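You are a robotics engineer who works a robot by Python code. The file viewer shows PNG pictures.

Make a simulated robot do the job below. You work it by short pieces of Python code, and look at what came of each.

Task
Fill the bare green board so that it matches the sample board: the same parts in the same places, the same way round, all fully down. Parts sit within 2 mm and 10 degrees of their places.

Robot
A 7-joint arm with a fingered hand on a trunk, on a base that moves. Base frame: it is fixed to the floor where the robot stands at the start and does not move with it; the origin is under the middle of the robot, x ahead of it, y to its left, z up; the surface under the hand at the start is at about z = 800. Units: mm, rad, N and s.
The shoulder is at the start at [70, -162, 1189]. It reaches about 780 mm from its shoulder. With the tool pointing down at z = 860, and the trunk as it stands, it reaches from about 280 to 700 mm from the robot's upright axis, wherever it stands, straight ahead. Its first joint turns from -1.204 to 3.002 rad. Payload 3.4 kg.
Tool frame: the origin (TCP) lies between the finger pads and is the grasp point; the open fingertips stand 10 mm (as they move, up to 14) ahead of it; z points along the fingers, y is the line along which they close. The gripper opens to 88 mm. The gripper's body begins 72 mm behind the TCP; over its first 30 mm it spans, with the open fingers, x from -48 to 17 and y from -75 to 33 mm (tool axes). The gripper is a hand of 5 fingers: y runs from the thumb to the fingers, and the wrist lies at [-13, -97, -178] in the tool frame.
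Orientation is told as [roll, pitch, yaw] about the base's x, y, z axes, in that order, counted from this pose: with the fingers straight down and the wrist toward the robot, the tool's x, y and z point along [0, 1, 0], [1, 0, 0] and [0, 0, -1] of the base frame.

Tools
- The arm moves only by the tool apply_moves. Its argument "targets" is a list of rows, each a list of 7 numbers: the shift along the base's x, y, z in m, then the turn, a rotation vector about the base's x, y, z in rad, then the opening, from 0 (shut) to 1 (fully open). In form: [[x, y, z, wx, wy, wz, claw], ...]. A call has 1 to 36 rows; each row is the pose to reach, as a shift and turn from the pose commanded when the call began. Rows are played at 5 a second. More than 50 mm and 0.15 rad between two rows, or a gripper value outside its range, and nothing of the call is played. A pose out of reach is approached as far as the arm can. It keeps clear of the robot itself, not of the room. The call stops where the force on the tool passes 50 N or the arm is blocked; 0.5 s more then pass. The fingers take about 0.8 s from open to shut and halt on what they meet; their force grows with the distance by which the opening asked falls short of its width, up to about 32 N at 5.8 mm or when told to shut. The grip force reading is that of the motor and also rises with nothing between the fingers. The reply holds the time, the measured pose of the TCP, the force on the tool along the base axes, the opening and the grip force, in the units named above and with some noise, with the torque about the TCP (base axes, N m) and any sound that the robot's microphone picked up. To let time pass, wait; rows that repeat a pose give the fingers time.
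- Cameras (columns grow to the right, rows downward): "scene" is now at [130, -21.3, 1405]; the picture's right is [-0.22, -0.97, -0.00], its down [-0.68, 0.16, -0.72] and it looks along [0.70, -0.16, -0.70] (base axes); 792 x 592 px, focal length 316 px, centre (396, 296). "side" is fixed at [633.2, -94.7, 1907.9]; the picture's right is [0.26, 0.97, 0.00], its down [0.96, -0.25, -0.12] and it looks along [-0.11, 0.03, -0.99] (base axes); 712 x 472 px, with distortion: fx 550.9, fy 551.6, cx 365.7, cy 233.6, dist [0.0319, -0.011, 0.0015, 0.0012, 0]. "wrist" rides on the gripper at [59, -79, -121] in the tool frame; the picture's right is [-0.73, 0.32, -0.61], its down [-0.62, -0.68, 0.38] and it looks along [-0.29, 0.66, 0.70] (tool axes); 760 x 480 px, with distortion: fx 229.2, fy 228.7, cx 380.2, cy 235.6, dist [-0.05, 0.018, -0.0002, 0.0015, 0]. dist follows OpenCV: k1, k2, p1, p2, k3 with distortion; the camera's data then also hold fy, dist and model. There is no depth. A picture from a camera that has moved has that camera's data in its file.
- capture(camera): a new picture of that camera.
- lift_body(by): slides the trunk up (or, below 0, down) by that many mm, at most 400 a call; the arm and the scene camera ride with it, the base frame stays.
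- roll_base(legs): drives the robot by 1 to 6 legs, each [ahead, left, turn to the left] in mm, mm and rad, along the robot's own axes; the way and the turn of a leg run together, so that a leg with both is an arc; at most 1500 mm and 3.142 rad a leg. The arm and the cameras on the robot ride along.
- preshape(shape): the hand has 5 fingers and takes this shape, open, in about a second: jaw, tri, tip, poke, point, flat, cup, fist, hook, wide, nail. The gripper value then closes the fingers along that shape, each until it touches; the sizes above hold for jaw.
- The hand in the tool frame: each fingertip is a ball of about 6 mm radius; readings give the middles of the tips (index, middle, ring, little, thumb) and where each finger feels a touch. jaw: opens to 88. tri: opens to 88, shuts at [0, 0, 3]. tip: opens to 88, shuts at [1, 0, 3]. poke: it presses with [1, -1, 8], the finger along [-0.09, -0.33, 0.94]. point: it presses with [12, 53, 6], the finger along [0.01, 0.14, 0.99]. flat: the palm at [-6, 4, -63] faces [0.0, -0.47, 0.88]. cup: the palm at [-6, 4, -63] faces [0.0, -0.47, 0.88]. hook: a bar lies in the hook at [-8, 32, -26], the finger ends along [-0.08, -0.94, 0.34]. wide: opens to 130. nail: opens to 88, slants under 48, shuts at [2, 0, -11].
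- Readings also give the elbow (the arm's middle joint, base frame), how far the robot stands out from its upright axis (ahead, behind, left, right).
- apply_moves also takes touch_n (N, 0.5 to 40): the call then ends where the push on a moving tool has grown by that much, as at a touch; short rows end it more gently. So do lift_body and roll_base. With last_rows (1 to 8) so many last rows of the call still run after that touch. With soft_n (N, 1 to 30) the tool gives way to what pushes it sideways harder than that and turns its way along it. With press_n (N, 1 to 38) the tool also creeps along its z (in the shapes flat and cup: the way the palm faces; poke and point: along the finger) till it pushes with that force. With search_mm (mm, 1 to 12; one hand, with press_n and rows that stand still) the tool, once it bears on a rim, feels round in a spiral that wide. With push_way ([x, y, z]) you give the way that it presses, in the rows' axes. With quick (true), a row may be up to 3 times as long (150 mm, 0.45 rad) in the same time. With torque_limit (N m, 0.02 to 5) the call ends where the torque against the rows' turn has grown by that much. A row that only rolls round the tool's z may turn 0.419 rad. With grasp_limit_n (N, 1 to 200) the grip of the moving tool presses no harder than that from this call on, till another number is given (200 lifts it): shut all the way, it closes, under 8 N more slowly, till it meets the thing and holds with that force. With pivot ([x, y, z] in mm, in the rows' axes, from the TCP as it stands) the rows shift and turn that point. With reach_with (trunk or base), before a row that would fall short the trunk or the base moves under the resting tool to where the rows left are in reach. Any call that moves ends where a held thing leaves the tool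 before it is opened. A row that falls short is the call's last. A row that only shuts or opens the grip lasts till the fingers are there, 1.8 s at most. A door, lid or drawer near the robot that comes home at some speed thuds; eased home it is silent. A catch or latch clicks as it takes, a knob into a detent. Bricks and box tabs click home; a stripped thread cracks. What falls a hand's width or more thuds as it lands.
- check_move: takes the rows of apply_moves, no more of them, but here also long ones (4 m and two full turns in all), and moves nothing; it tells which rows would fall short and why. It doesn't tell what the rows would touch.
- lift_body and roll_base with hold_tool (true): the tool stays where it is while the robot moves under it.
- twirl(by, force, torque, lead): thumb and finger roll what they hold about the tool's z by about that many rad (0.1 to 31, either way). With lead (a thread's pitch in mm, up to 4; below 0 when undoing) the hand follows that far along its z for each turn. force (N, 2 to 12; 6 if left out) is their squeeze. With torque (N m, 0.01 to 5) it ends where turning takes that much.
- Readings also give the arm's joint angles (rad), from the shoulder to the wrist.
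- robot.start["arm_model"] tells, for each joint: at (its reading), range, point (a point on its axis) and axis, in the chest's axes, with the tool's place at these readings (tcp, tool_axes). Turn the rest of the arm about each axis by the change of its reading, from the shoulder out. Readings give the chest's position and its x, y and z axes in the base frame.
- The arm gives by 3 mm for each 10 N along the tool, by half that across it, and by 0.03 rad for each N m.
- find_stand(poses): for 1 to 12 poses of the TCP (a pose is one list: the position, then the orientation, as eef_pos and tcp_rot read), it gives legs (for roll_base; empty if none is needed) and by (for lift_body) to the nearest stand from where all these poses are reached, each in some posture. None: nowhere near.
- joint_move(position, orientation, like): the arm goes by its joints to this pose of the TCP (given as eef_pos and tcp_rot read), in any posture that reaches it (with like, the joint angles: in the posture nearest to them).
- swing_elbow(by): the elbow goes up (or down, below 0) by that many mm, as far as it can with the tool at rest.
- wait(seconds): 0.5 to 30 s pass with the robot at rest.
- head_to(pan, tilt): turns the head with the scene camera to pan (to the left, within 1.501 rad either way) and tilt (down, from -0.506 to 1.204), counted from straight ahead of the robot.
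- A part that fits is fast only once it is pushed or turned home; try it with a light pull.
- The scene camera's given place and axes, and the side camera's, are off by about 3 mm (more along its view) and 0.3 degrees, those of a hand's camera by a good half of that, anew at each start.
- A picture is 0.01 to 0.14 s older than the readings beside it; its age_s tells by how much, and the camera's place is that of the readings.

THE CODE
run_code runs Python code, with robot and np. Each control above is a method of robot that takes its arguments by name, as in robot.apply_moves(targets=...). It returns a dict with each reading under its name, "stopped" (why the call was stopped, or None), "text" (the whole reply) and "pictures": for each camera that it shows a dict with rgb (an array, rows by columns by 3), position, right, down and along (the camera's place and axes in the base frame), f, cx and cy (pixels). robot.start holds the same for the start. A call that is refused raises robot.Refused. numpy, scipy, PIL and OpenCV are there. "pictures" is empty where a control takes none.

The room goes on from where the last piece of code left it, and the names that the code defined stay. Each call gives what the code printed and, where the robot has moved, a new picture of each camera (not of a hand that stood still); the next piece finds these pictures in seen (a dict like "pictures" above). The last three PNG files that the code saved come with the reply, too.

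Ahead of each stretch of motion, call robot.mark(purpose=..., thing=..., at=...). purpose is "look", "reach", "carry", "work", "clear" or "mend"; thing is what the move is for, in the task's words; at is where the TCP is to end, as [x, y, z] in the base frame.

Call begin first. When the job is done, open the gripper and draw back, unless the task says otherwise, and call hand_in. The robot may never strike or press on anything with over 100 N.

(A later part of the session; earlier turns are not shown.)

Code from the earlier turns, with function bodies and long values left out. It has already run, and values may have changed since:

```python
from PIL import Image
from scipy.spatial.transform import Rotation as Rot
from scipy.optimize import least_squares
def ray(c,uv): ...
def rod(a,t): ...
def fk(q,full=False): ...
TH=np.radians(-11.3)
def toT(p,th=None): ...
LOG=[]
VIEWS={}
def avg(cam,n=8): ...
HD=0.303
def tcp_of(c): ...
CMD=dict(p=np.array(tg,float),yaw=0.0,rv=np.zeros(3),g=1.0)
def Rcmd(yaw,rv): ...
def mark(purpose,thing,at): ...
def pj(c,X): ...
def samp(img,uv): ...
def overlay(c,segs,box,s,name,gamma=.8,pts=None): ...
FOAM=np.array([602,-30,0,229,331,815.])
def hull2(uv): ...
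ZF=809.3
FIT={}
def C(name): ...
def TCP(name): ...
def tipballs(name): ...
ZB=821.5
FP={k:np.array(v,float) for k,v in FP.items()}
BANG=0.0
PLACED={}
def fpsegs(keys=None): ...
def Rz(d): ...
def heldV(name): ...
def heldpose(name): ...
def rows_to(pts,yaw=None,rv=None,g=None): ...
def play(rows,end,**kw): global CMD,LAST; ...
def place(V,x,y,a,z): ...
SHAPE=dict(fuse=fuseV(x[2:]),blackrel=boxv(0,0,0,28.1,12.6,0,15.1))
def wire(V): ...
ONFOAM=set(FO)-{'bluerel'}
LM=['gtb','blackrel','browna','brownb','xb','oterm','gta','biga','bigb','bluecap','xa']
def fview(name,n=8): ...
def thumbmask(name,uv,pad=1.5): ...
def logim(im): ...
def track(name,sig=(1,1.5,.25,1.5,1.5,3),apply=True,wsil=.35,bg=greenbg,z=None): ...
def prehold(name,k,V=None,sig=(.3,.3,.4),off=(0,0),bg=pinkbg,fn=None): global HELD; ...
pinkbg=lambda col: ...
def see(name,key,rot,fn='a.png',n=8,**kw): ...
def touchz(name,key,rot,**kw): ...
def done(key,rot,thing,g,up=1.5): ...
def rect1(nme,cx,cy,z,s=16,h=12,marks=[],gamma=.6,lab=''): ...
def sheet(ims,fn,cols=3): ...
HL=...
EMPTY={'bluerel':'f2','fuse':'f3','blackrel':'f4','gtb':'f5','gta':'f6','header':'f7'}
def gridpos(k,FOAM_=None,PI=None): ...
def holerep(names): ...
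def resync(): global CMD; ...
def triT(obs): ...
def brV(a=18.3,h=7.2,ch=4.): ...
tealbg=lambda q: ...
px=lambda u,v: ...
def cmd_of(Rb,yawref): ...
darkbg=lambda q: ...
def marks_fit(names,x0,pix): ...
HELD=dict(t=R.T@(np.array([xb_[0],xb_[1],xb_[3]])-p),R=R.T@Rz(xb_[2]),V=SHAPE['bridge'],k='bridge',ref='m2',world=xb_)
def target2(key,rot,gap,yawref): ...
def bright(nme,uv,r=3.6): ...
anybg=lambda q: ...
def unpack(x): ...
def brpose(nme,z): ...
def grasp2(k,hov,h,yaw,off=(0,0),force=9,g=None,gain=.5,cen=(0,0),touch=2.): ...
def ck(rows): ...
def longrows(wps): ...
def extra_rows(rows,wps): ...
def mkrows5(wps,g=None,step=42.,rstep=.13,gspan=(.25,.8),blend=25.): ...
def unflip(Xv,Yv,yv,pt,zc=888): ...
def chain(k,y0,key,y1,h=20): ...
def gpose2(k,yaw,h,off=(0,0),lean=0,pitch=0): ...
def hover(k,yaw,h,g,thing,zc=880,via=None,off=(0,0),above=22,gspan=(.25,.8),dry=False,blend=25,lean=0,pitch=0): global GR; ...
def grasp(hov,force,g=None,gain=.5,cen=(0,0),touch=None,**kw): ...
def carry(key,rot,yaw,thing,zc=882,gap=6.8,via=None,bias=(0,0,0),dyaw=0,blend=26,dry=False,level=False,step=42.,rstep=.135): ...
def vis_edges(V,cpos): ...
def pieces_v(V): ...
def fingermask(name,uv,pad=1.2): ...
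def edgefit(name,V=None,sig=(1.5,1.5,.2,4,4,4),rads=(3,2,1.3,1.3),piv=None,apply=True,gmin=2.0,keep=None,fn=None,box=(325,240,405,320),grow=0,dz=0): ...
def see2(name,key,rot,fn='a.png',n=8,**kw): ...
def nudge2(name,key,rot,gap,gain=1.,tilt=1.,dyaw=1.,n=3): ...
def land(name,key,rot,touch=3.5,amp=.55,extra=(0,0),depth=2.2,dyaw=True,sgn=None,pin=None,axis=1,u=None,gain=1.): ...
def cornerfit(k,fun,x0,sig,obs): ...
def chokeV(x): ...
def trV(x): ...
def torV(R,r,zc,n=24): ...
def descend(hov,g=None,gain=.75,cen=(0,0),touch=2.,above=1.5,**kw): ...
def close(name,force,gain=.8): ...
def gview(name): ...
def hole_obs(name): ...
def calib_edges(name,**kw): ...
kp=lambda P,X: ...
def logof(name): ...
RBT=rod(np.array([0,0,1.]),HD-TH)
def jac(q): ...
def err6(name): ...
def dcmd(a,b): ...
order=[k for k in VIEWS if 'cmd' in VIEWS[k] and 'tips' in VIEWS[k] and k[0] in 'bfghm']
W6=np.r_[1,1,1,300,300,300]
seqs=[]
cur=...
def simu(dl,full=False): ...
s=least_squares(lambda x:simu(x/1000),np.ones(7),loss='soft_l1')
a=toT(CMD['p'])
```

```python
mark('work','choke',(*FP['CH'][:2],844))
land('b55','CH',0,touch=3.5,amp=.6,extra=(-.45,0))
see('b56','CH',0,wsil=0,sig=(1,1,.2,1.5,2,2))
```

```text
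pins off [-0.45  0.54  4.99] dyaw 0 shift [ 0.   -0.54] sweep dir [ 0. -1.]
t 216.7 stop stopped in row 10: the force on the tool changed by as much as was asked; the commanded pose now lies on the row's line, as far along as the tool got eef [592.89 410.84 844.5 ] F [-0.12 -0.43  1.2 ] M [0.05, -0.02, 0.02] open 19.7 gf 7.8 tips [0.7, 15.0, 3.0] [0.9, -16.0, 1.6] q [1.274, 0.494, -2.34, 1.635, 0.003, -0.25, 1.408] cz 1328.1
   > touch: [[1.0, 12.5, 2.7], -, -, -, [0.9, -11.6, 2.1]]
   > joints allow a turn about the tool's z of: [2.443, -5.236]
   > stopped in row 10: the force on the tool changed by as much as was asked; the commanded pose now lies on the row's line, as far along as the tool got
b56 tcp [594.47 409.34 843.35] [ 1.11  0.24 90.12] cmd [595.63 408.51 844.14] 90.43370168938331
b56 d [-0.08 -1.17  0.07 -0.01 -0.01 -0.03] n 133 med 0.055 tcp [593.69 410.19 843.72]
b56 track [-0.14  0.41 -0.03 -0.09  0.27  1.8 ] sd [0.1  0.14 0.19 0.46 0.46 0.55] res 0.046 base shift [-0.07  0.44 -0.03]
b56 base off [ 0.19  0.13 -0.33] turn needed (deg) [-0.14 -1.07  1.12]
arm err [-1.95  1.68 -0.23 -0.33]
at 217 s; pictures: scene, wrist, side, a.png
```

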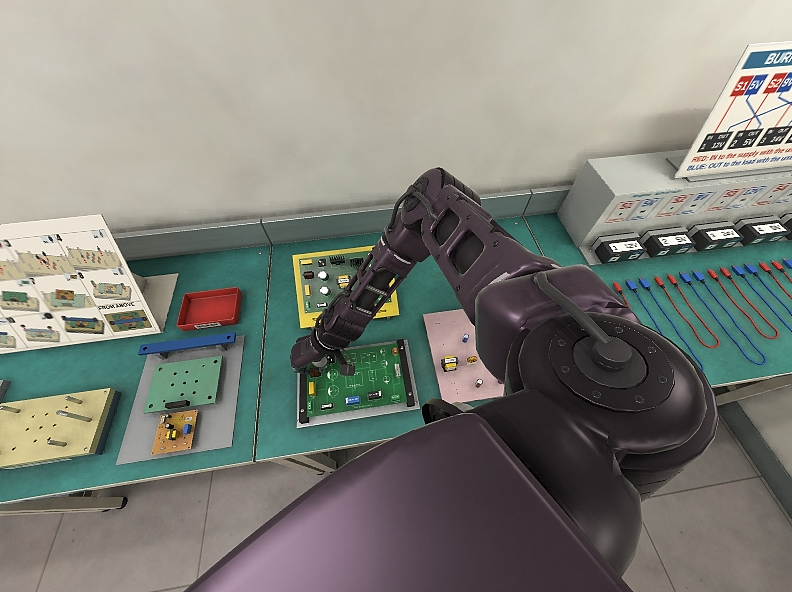

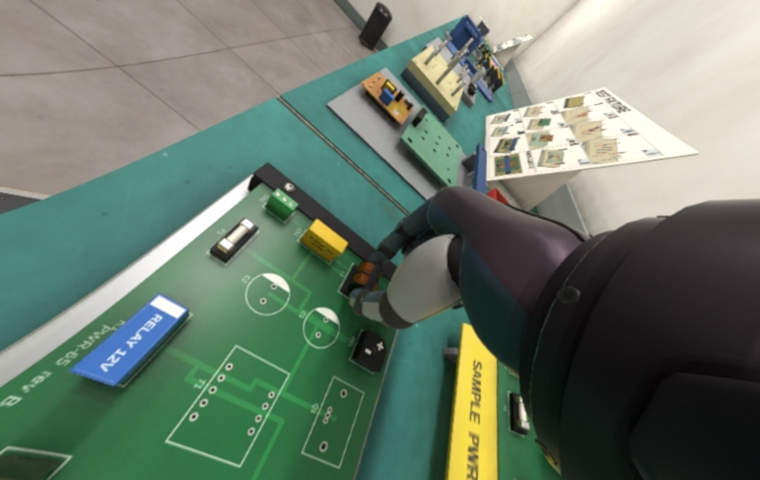

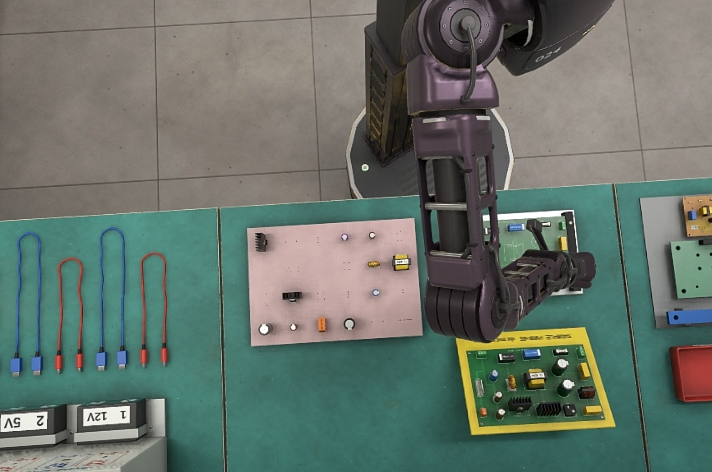

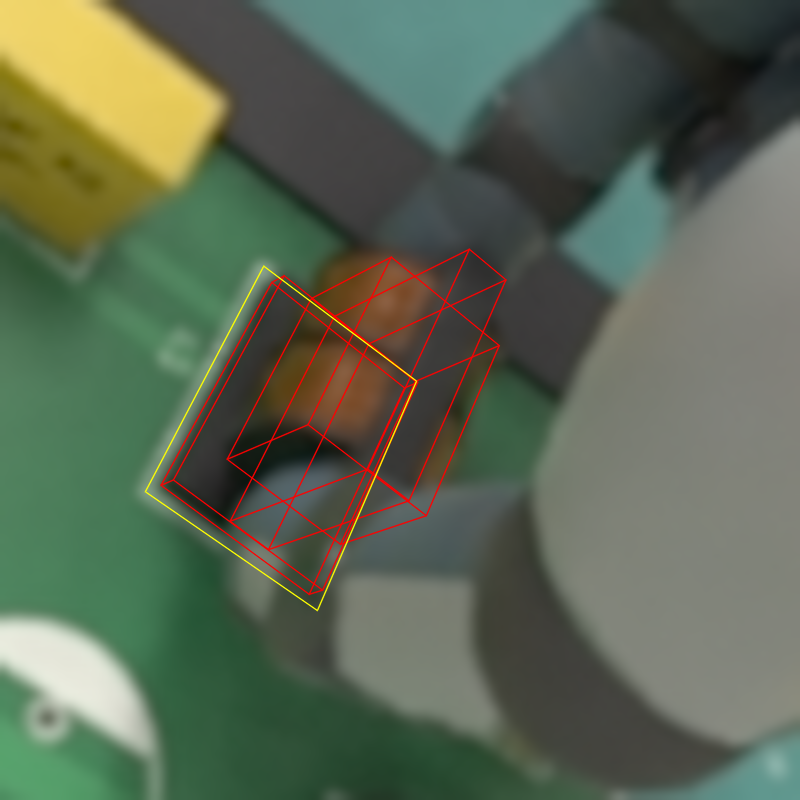

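```python
done('CH',0,'choke',.33,up=1.2);EMPTY['choke']='f12'
x,y=FP['CH'][:2];x2,y2=FP['TO'][:2];x3,y3=FP['TR'][:2]
sheet([rect1('m2',x,y,ZB,s=10,h=20,marks=[(0,0)],gamma=1),rect1('b39',x2,y2,ZB,s=10,h=20,marks=[(0,0)],gamma=1),rect1('b44',x3,y3,ZB,s=10,h=20,marks=[(0,0)],gamma=1),
       rect1('b44',*FP['HS1'][:2],ZB,s=10,h=20,marks=[(0,0)],gamma=1),rect1('b29',*FP['BA'][:2],ZB,s=10,h=20,marks=[(0,0)],gamma=1),rect1('h7',*FP['CB'][:2],ZB,s=10,h=20,marks=[(0,0)],gamma=1)],'a.png')
for y0 in(0,180):print(y0,chain('toroid',y0,'TO',90,19))
```

```text
t 217.4 stop None eef [593.15 411.09 844.9 ] F [-0.41 -0.49  0.4 ] M [0.01, -0.01, -0.01] open 27.7 gf 0.1 tips [0.3, 19.4, 2.7] [1.6, -20.4, 1.2] q [1.276, 0.492, -2.344, 1.635, 0.007, -0.25, 1.408] cz 1328.1
   > joints allow a turn about the tool's z of: [2.443, -5.236]
0 OK
180 OK
at 217 s; pictures: scene, wrist, side, a.png
```

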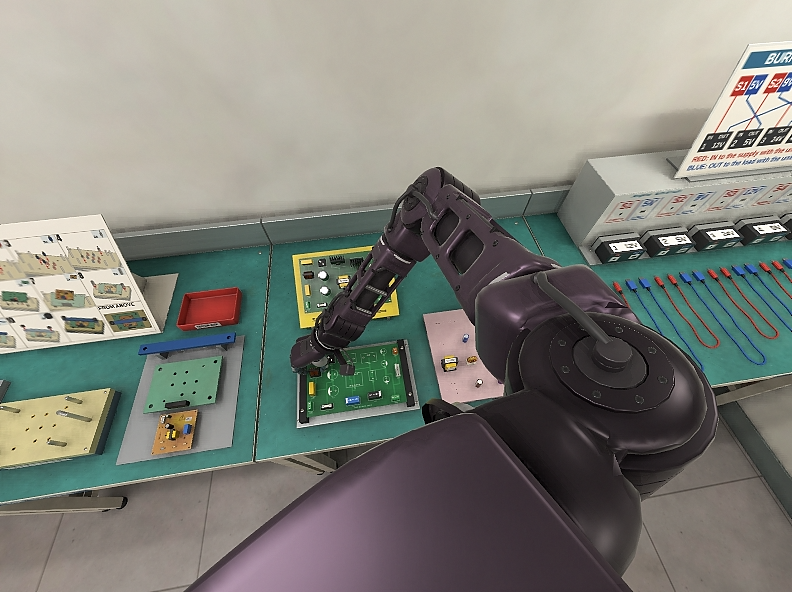

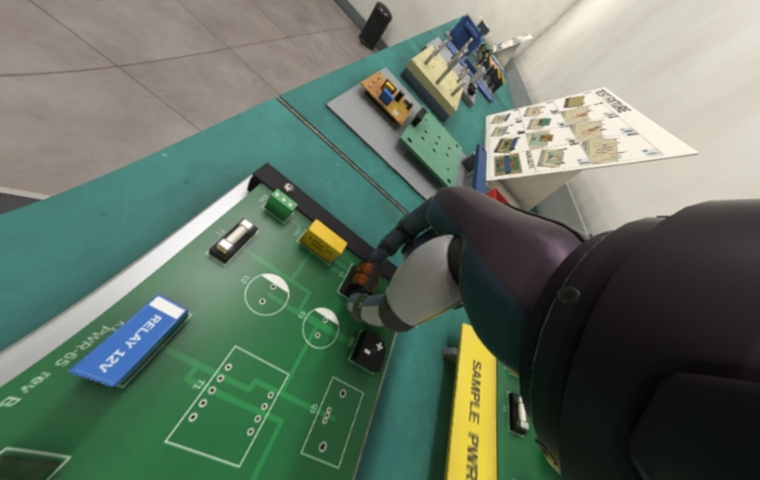

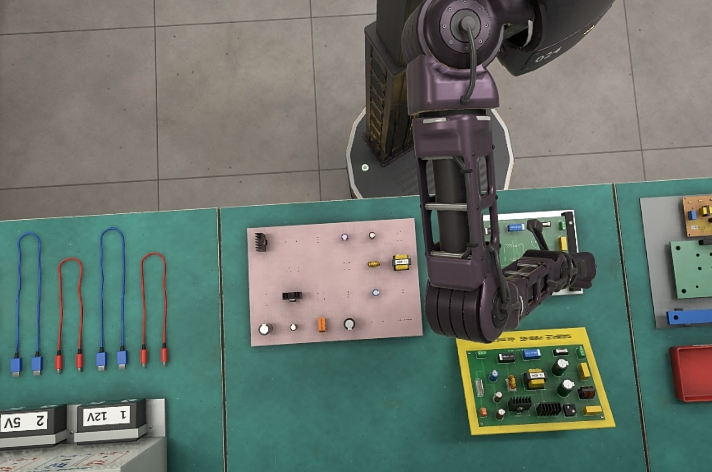

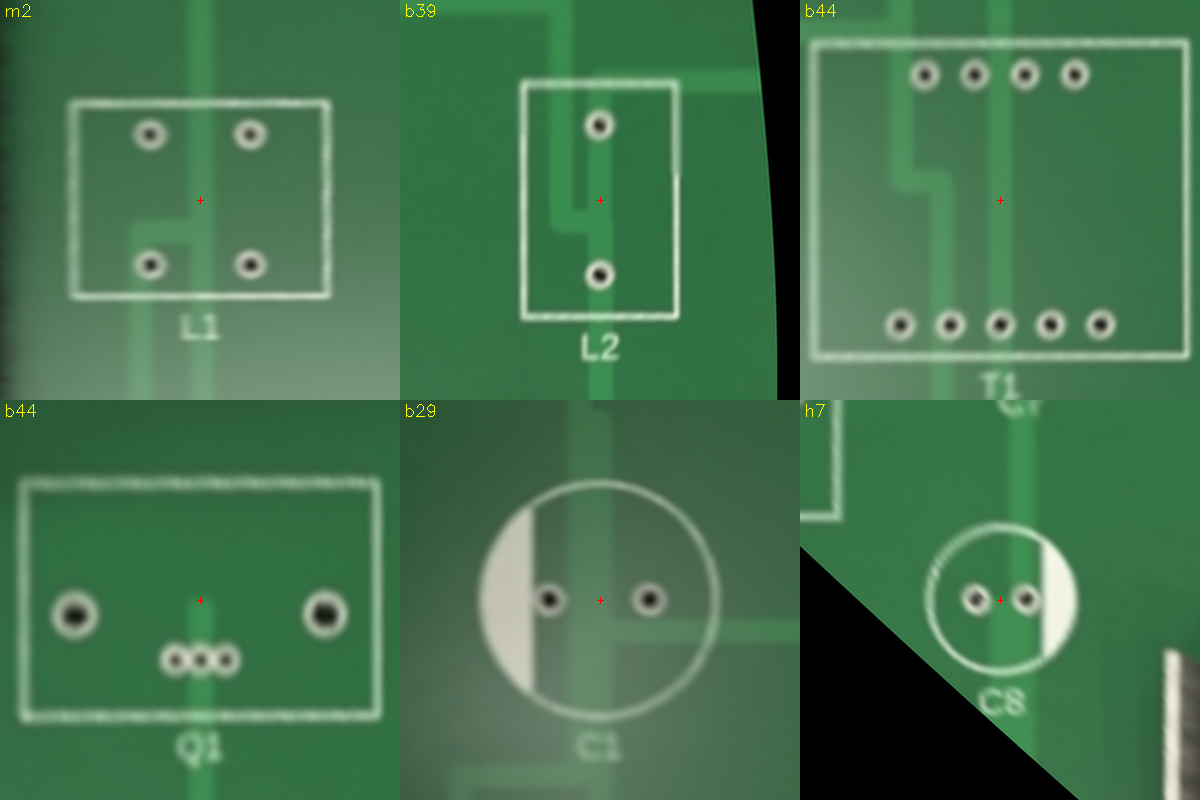

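```python
import inspect
print(SHAPE.keys()); print(ONFOAM); print(LM.keys() if hasattr(LM,'keys') else LM); print(FOAM); print(FP); print(HL.keys(), EMPTY)
for k in ['toroid','trafo','browna','brownb','bluecap','hsa','hsb','biga','bigb']:
    print(k, gridpos(k))
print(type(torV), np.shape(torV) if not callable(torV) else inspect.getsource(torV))
print(CMD); print(LAST['text'])
print(PLACED.keys(), BANG, TH)
```

```text
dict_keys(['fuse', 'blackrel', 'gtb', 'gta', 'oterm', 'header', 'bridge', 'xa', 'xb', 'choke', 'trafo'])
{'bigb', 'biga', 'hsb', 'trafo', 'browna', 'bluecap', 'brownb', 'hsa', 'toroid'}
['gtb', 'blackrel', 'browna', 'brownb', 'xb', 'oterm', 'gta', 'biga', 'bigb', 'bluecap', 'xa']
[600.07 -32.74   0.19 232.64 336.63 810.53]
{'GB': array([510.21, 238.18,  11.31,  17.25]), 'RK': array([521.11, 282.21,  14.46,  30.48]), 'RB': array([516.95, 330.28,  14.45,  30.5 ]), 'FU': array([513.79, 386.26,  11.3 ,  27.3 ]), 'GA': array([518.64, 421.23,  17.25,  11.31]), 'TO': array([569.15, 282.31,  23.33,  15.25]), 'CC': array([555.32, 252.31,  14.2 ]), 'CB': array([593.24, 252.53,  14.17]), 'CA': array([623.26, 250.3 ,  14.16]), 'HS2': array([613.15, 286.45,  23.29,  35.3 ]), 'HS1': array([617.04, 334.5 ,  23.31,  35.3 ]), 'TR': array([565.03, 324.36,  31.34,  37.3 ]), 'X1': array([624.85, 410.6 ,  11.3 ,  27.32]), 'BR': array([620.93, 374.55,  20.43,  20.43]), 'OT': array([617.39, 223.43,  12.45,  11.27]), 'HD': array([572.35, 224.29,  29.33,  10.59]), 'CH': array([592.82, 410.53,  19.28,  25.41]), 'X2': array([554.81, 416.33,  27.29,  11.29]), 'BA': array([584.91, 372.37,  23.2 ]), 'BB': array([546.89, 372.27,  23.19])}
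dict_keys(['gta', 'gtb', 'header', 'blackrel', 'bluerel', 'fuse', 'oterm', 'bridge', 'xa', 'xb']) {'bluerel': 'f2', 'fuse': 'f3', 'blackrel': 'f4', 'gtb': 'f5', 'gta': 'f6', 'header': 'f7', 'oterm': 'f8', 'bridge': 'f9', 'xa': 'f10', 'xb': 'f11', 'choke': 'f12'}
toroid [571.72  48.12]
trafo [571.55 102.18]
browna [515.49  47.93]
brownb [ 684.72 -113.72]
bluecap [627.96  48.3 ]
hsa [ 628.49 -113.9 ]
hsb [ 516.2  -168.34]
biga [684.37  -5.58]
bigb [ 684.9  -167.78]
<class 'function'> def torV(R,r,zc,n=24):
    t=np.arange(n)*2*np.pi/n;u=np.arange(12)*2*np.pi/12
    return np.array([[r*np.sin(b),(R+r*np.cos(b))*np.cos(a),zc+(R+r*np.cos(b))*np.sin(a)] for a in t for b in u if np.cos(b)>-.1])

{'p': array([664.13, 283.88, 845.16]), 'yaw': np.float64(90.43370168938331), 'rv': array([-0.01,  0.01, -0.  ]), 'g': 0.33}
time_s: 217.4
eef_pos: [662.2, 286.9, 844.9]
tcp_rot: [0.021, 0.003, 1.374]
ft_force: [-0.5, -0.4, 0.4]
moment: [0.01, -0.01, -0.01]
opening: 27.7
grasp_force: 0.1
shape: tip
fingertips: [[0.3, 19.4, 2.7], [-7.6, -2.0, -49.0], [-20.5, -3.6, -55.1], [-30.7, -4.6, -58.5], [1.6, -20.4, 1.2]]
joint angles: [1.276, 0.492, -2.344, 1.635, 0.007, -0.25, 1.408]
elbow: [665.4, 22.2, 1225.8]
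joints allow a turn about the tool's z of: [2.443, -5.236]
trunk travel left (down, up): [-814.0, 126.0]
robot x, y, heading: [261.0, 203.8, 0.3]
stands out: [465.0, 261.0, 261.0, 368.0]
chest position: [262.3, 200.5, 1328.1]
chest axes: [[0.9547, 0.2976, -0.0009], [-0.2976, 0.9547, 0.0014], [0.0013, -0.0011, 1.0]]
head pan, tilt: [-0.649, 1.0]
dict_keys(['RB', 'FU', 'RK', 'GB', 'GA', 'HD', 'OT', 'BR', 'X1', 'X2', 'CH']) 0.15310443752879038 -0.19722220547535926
at 217 s; pictures: none, as the robot has not moved
```

```python
cs=avg('side',6);cc=avg('scene',6)
im=Image.fromarray(np.clip(cs['rgb'],0,255).astype(np.uint8)).crop((230,150,680,450)).resize((1350,900),Image.LANCZOS);im.save('a.png')
Image.fromarray(np.clip(cc['rgb'],0,255).astype(np.uint8)).resize((1188,888),Image.LANCZOS).save('b.png')
```

```text
at 217 s; pictures: a.png, b.png
```

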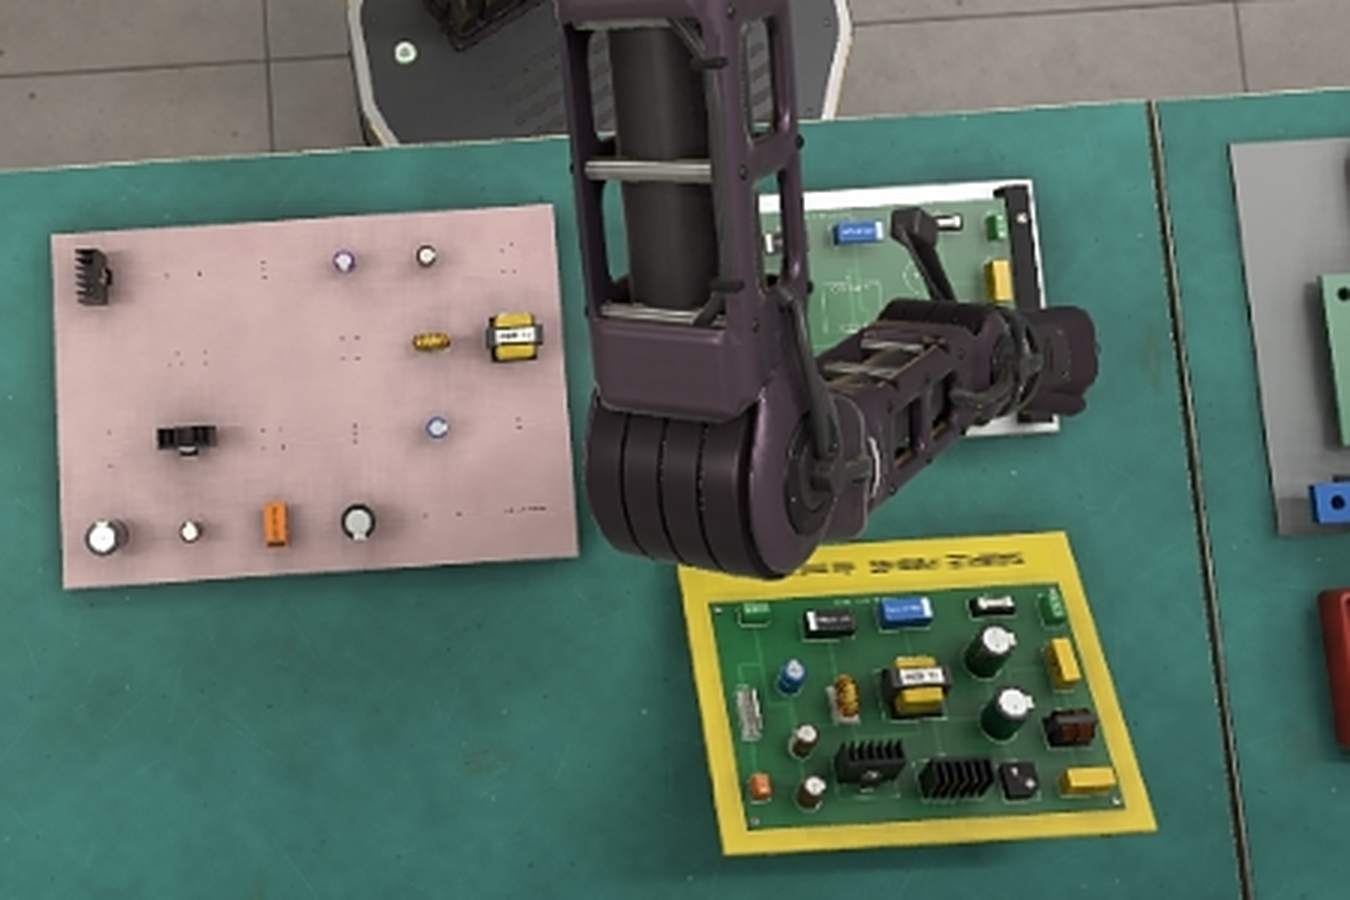

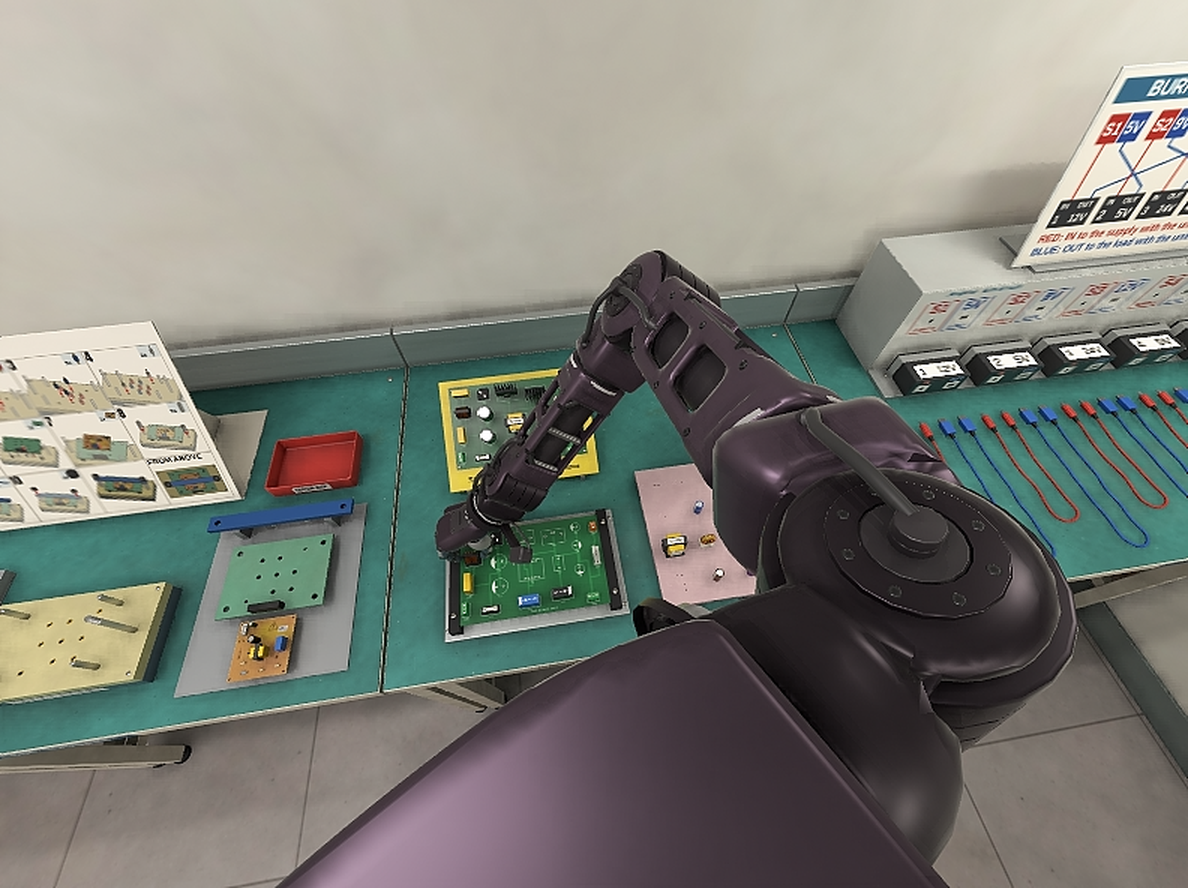

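```python
print(list(VIEWS.keys()))
print({k:(np.round(v[0],2) if np.ndim(v[0]) else v[0]) for k,v in FIT.items() if k in ['hsa','hsb','biga','bigb','browna','brownb','bluecap']})
```

```text
['w0', 'w1', 'w2', 'w3', 'f1', 'side', 'g1', 'h1', 'b1', 'b2', 'b3', 'b4', 'b5', 'b6', 'f2', 'h2', 'b7', 'b8', 'b9', 'b10', 'b11', 'b12', 'b13', 'b14', 'b15', 'b16', 'f3', 'h3', 'b17', 'b18', 'b19', 'b20', 'b21', 'b22', 'b23', 'f4', 'h4', 'b24', 'b25', 'b26', 'f5', 'h5', 'b27', 'b28', 'b29', 'b30', 'b31', 'f6', 'h6', 'b32', 'b33', 'b34', 'b35', 'f7', 'h7', 'b36', 'b37', 'f8', 'g8', 'h8', 'side2', 'scene2', 'b38', 'm1', 'scene3', 'm2', 'm3', 'm4', 'b39', 'b40', 'b41', 'b42', 'b43', 'f9', 'h9', 'b44', 'b45', 'f10', 'h10', 'b46', 'b47', 'b48', 'b49', 'b50', 'b51', 'f11', 'g11', 'h11', 'b52', 'b53', 'b54', 'b55', 'b56']
{'hsa': array([ 624.4 , -114.21,    0.7 ,   12.72,   33.68,   33.34]), 'hsb': array([ 516.04, -169.34,   -0.39,   34.17,   16.09,   32.05]), 'biga': array([684.16,  -5.07,  21.45,  34.73]), 'bigb': array([ 684.86, -167.38,   21.54,   35.82]), 'browna': array([515.75,  48.25,  12.39,  22.23]), 'brownb': array([ 684.6 , -113.22,   12.65,   24.44]), 'bluecap': array([627.67,  48.57,  12.28,  25.36])}
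at 217 s; pictures: none, as the robot has not moved
```

```python
HL['choke']=[(6.5,5),(6.5,-5),(-6.5,5),(-6.5,-5)]
def boxv(x,y,a,b,z0,z1):return np.array([[x+u*a/2,y+v*b/2,z] for z in(z0,z1) for u,v in((-1,-1),(1,-1),(1,1),(-1,1))])
TORB=boxv(0,0,13.5,21.5,0,1.8);SHAPE['toroid']=torV(7.45,4.9,14.9)
r=hover('toroid',0,19.1,.2,'toroid',zc=885)
if r:
    fview('f12');prehold('f12','toroid',sig=(.05,.05,.1))
    x=HELD['world'];c=C('f12')
    overlay(c,wire(place(TORB,x[0],x[1],x[2],ZF))+tipballs('f12'),(320,230,420,330),9,'a.png',.7,pts=hull2(pj(c,heldV('f12')))[::3])
    Image.fromarray(np.clip(c['rgb'],0,255).astype(np.uint8)).resize((1520,960),Image.LANCZOS).save('b.png')
```

```text
15 every row is in reach
t 220.9 stop None eef [569.55  48.95 851.9 ] F [-0.16 -0.24  0.3 ] M [-0.01, 0.01, -0.01] open 16.0 gf 0.1 tips [1.1, 14.8, 3.7] [0.4, -15.5, 2.5] q [0.635, 1.353, -2.094, 2.1, -0.45, -1.127, 2.443] cz 1328.4
   > joints allow a turn about the tool's z of: [0.524, -1.047]
f12 tcp [568.3   49.24 851.28] [ 0.39  0.31 -0.01] cmd [571.13  47.81 851.63] 0.18792474200014908
f12 d [ 1.11 -0.53 -0.03 -0.04 -0.   -0.08] tcp [569.07  48.86 852.17] edges 179 board 55 holes 26 0.13 sil 2 sd z 0.09
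    f12:49/0.22
off grid [0.03 0.   0.  ]
at 221 s; pictures: scene, wrist, side, a.png, b.png
```

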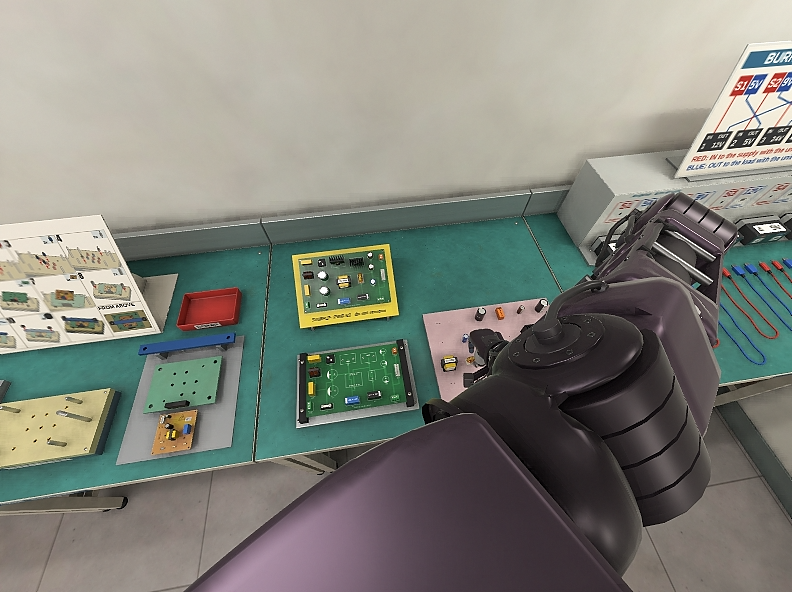

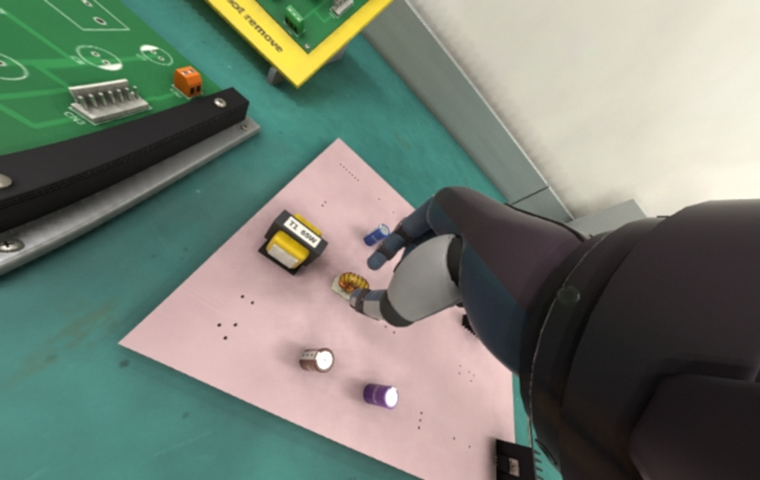

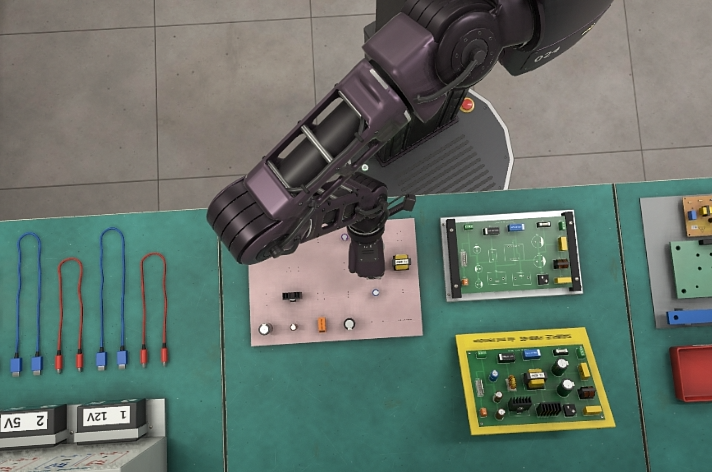

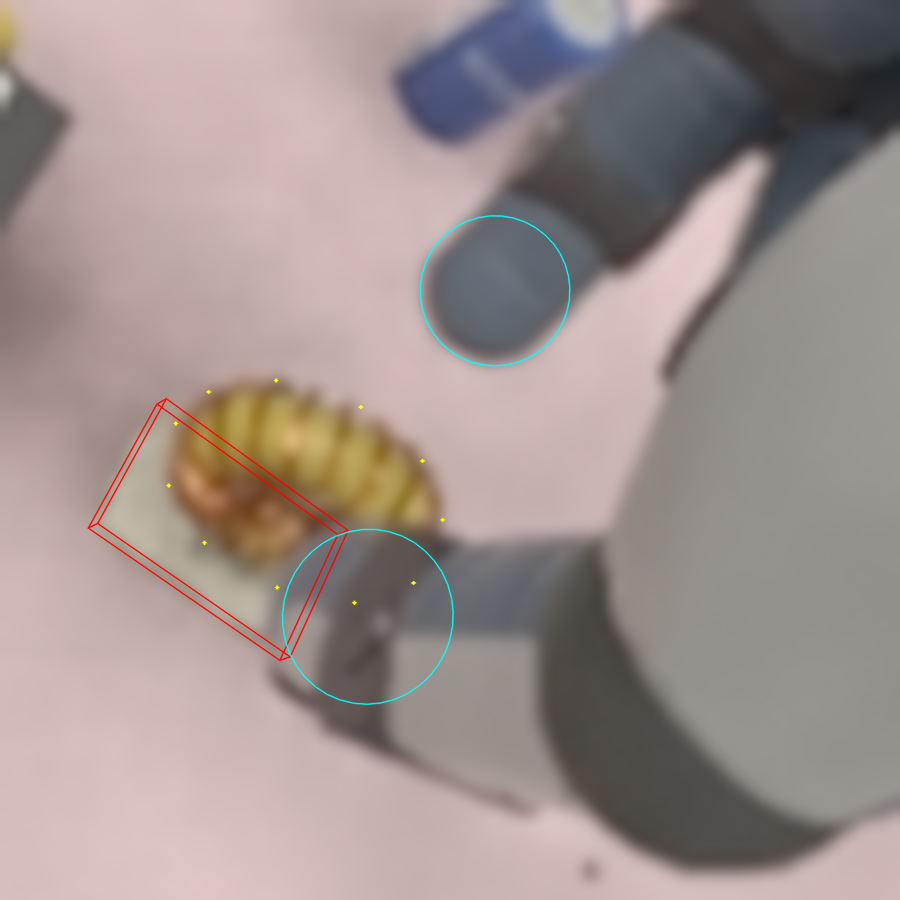

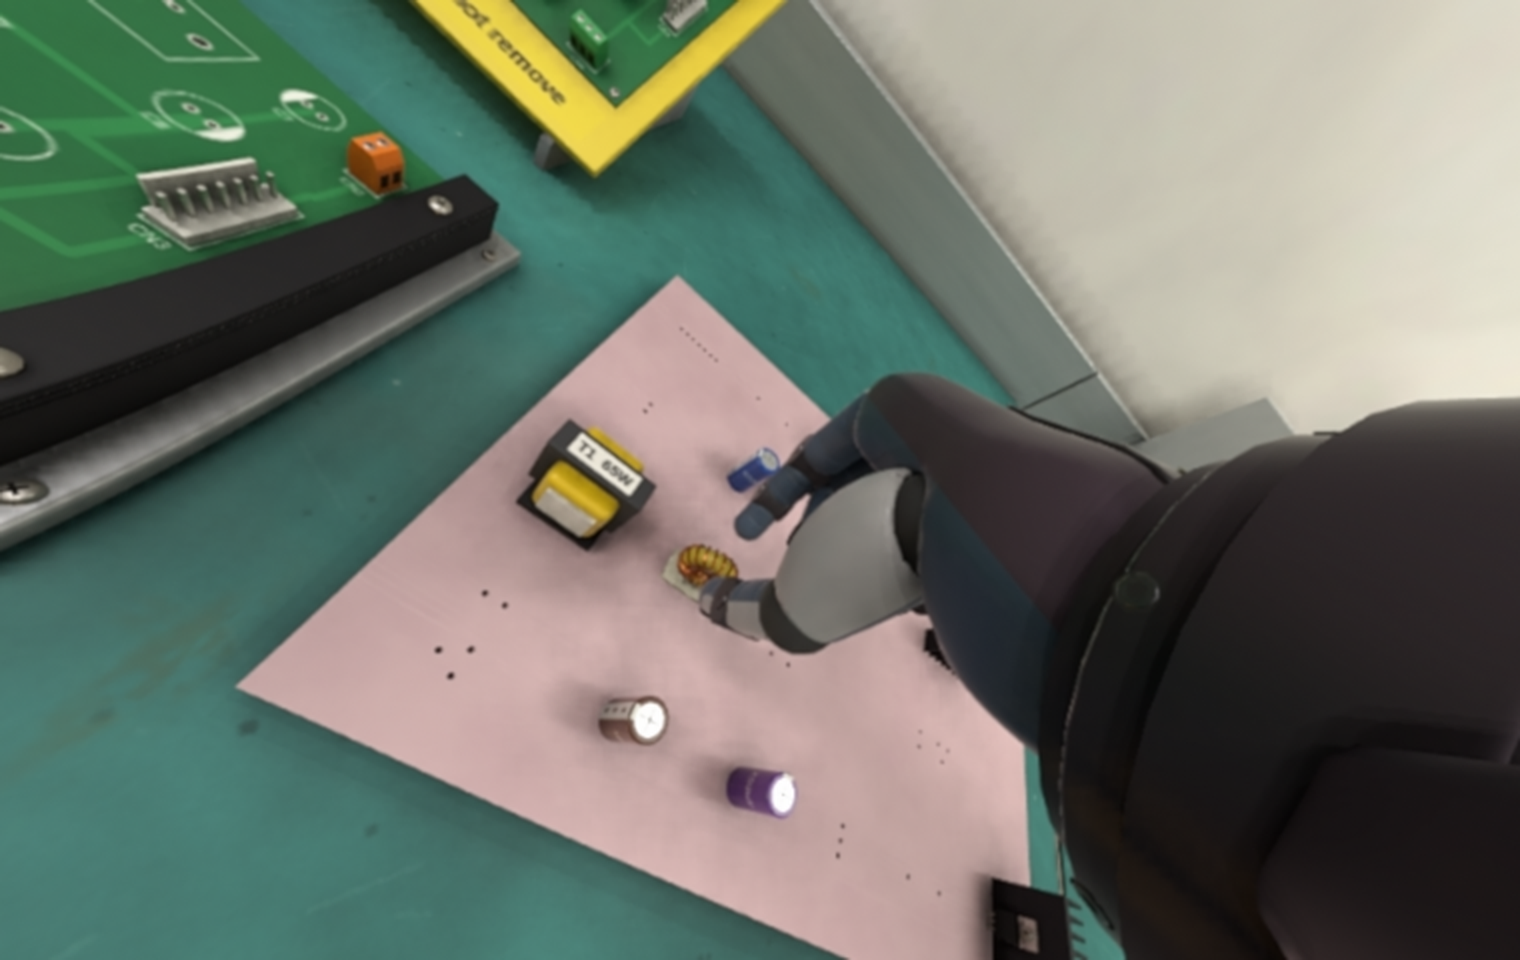

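```python
VIEWS['side3']=avg('side',8)
r=descend('f12')
if r:
    gview('g12');x=HELD['world'];print(GR['T'],TCP('g12')[0])
    overlay(C('g12'),wire(place(TORB,x[0],x[1],x[2],ZF))+tipballs('g12'),(320,230,420,330),9,'a.png',.7,pts=hull2(pj(C('g12'),place(SHAPE['toroid'],*x,ZF)))[::3])
```

```text
hover err [-2.05  1.05  0.54 -0.23] aim [572.69  47.03 830.91   0.19]
t 222.5 stop None eef [569.84  49.52 831.9 ] F [ 0.47 -0.31  0.8 ] M [0.01, -0.02, 0.03] open 16.0 gf 0.1 tips [1.1, 14.8, 3.7] [0.4, -15.5, 2.5] q [0.604, 1.292, -2.086, 2.019, -0.457, -1.119, 2.484] cz 1328.3
   > joints allow a turn about the tool's z of: [0.524, -1.396]
g12 tcp [570.96  48.08 831.43] [0.3  0.19 0.05] cmd [572.69  47.03 830.91] 0.18792474200014908
g12 d [-0.86  0.39 -1.19  0.07  0.09 -0.06] tcp [569.39  48.91 831.38] edges 147 board 26 holes 25 0.15 sil 2 sd z 0.11
[571.15  47.82 829.63   0.19] [569.39  48.91 831.38]
at 222 s; pictures: scene, wrist, side, a.png
```

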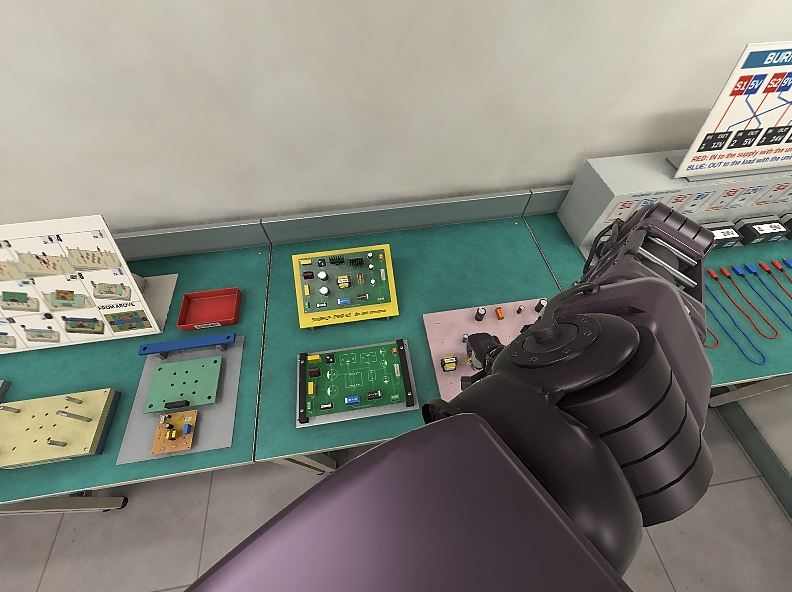

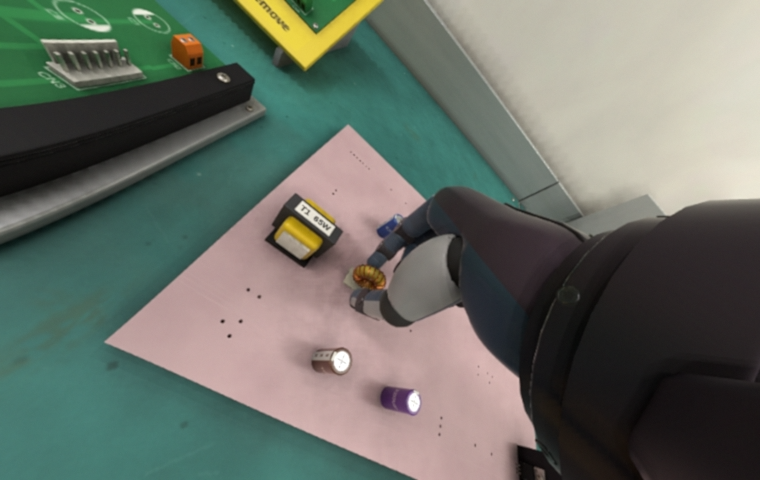

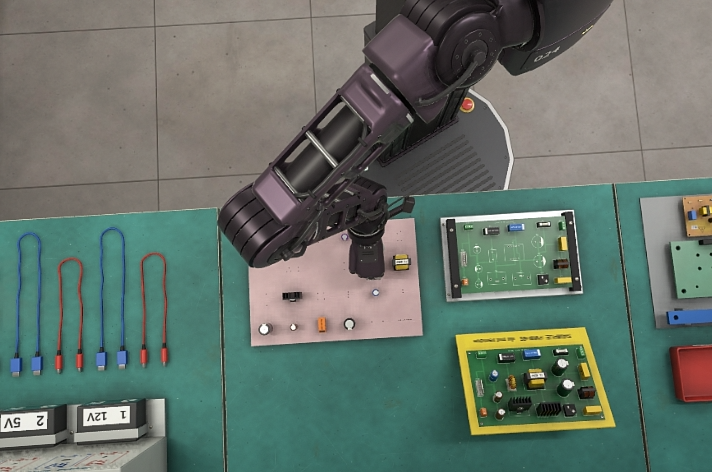

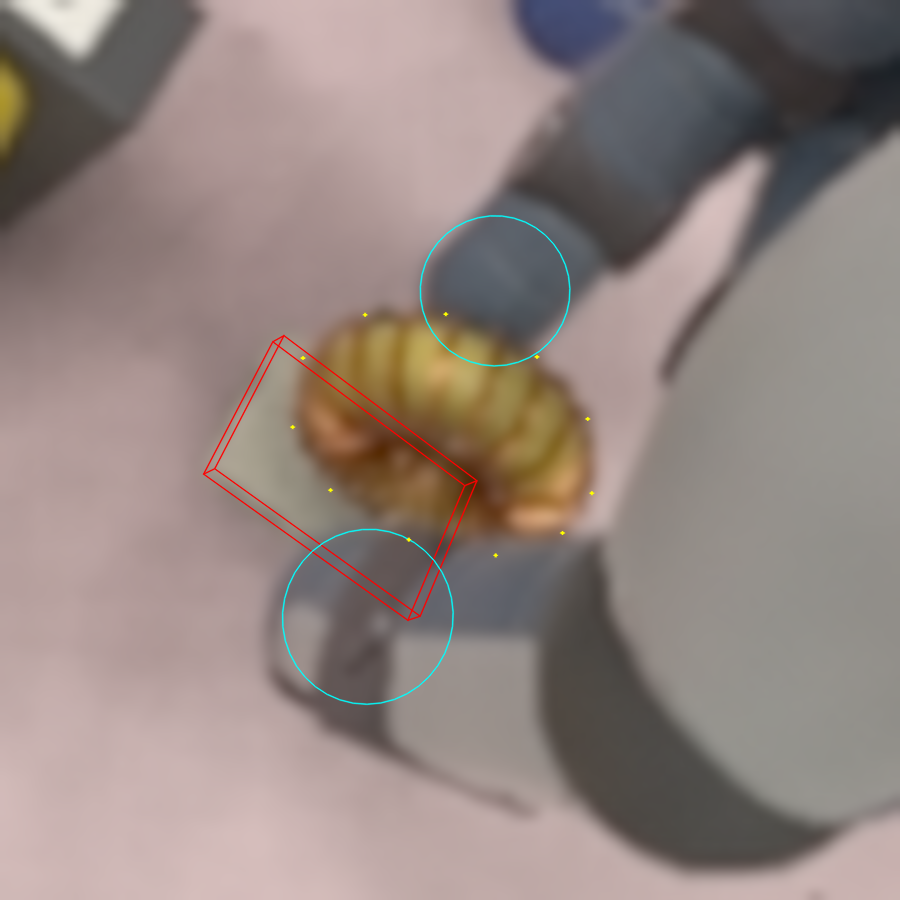

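```python
def tor_sdf(P):
    q=np.hypot(np.hypot(P[:,1],P[:,2]-14.9)-7.45,P[:,0])-4.7
    d=np.abs(P-[0,0,.9])-[6.75,10.75,.9];b=np.linalg.norm(np.maximum(d,0),axis=1)+np.minimum(d.max(1),0)
    return np.minimum(q,b)
def sdf_template(name,sdf,Vall,grow=1.0):
    c=C(name);b,Rp=heldpose(name);poly=hull2(pj(c,Vall@Rp.T+b));lo=poly.min(0);hi=poly.max(0)
    uv=np.stack(np.meshgrid(np.arange(lo[0],hi[0],.5),np.arange(lo[1],hi[1],.5)),-1).reshape(-1,2)
    def cast(uv):
        o=(toT(c['position'])-b)@Rp;D=toT(ray(c,uv))@Rp;D/=np.linalg.norm(D,axis=1,keepdims=True);t=np.full(len(uv),100.)
        for i in range(120):t=np.minimum(t+sdf(o+D*t[:,None]),400)
        P=o+D*t[:,None];return P,sdf(P)<.05
    ok=np.ones(len(uv),bool)
    for d in([0,0],[grow,0],[-grow,0],[0,grow],[0,-grow]):ok&=cast(uv+d)[1]
    uv=uv[ok];uv=uv[~thumbmask(name,uv)];X,_=cast(uv)
    HELD['tpl']=(X,samp(logim(c['rgb']),uv),uv);HELD['t0']=HELD['t'].copy();HELD['R0']=HELD['R'].copy();print('template',len(uv))
def sethold(name):
    x=HELD['world'];p,R=TCP(name);HELD['t']=R.T@(np.array([x[0],x[1],ZF])-p);HELD['R']=R.T@Rz(x[2])
def torshow(name,fn='a.png',keys=[]):
    b,Rp=heldpose(name);c=C(name)
    overlay(c,wire(TORB@Rp.T+b)+tipballs(name)+[(q,(255,255,0)) for q in (fpsegs(keys) if keys else [])],(325,240,405,320),11,fn,.7,pts=hull2(pj(c,heldV(name)))[::2])
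TALL=np.r_[SHAPE['toroid'],TORB]
sethold('g12');sdf_template('g12',tor_sdf,TALL)
r=close('g12',5.5)
fview('h12');sethold('h12');HELD['t0']=HELD['t'].copy();HELD['R0']=HELD['R'].copy()
track('h12',sig=(.7,.7,.2,1,1,1.5),bg=pinkbg,wsil=.2);print(HELD['t'],heldpose('h12')[0]);torshow('h12')
```

```text
template 2581
last bit [ 1.41 -0.88 -1.41]
t 223.6 stop None eef [570.41  48.71 829.7 ] F [ 1.12 -1.    0.3 ] M [0.0, -0.01, 0.0] open 4.1 gf 4.7 tips [0.2, 8.0, 3.7] [-0.1, -9.6, 1.7] q [0.6, 1.286, -2.086, 2.009, -0.461, -1.115, 2.491] cz 1328.3
   > touch: [[1.3, 3.8, 3.5], -, -, -, [-1.0, -6.6, 2.0]]
   > joints allow a turn about the tool's z of: [0.698, -1.396]
h12 tcp [570.76  48.3  829.41] [0.39 0.21 0.02] cmd [574.1   46.16 829.51] 0.18792474200014908
h12 d [-0.02  0.    0.34  0.03 -0.   -0.01] tcp [570.9   48.16 829.14] edges 145 board 23 holes 25 0.14 sil 2 sd z 0.1
h12 track [-0.18 -1.35  0.1  -1.22 -0.52  1.02] sd [0.11 0.17 0.19 0.43 0.4  0.81] res 0.06 base shift [-0.33 -1.06  0.07]
[-0.49 -0.13 18.68] [570.69  47.79 810.46]
at 224 s; pictures: scene, wrist, side, a.png
```

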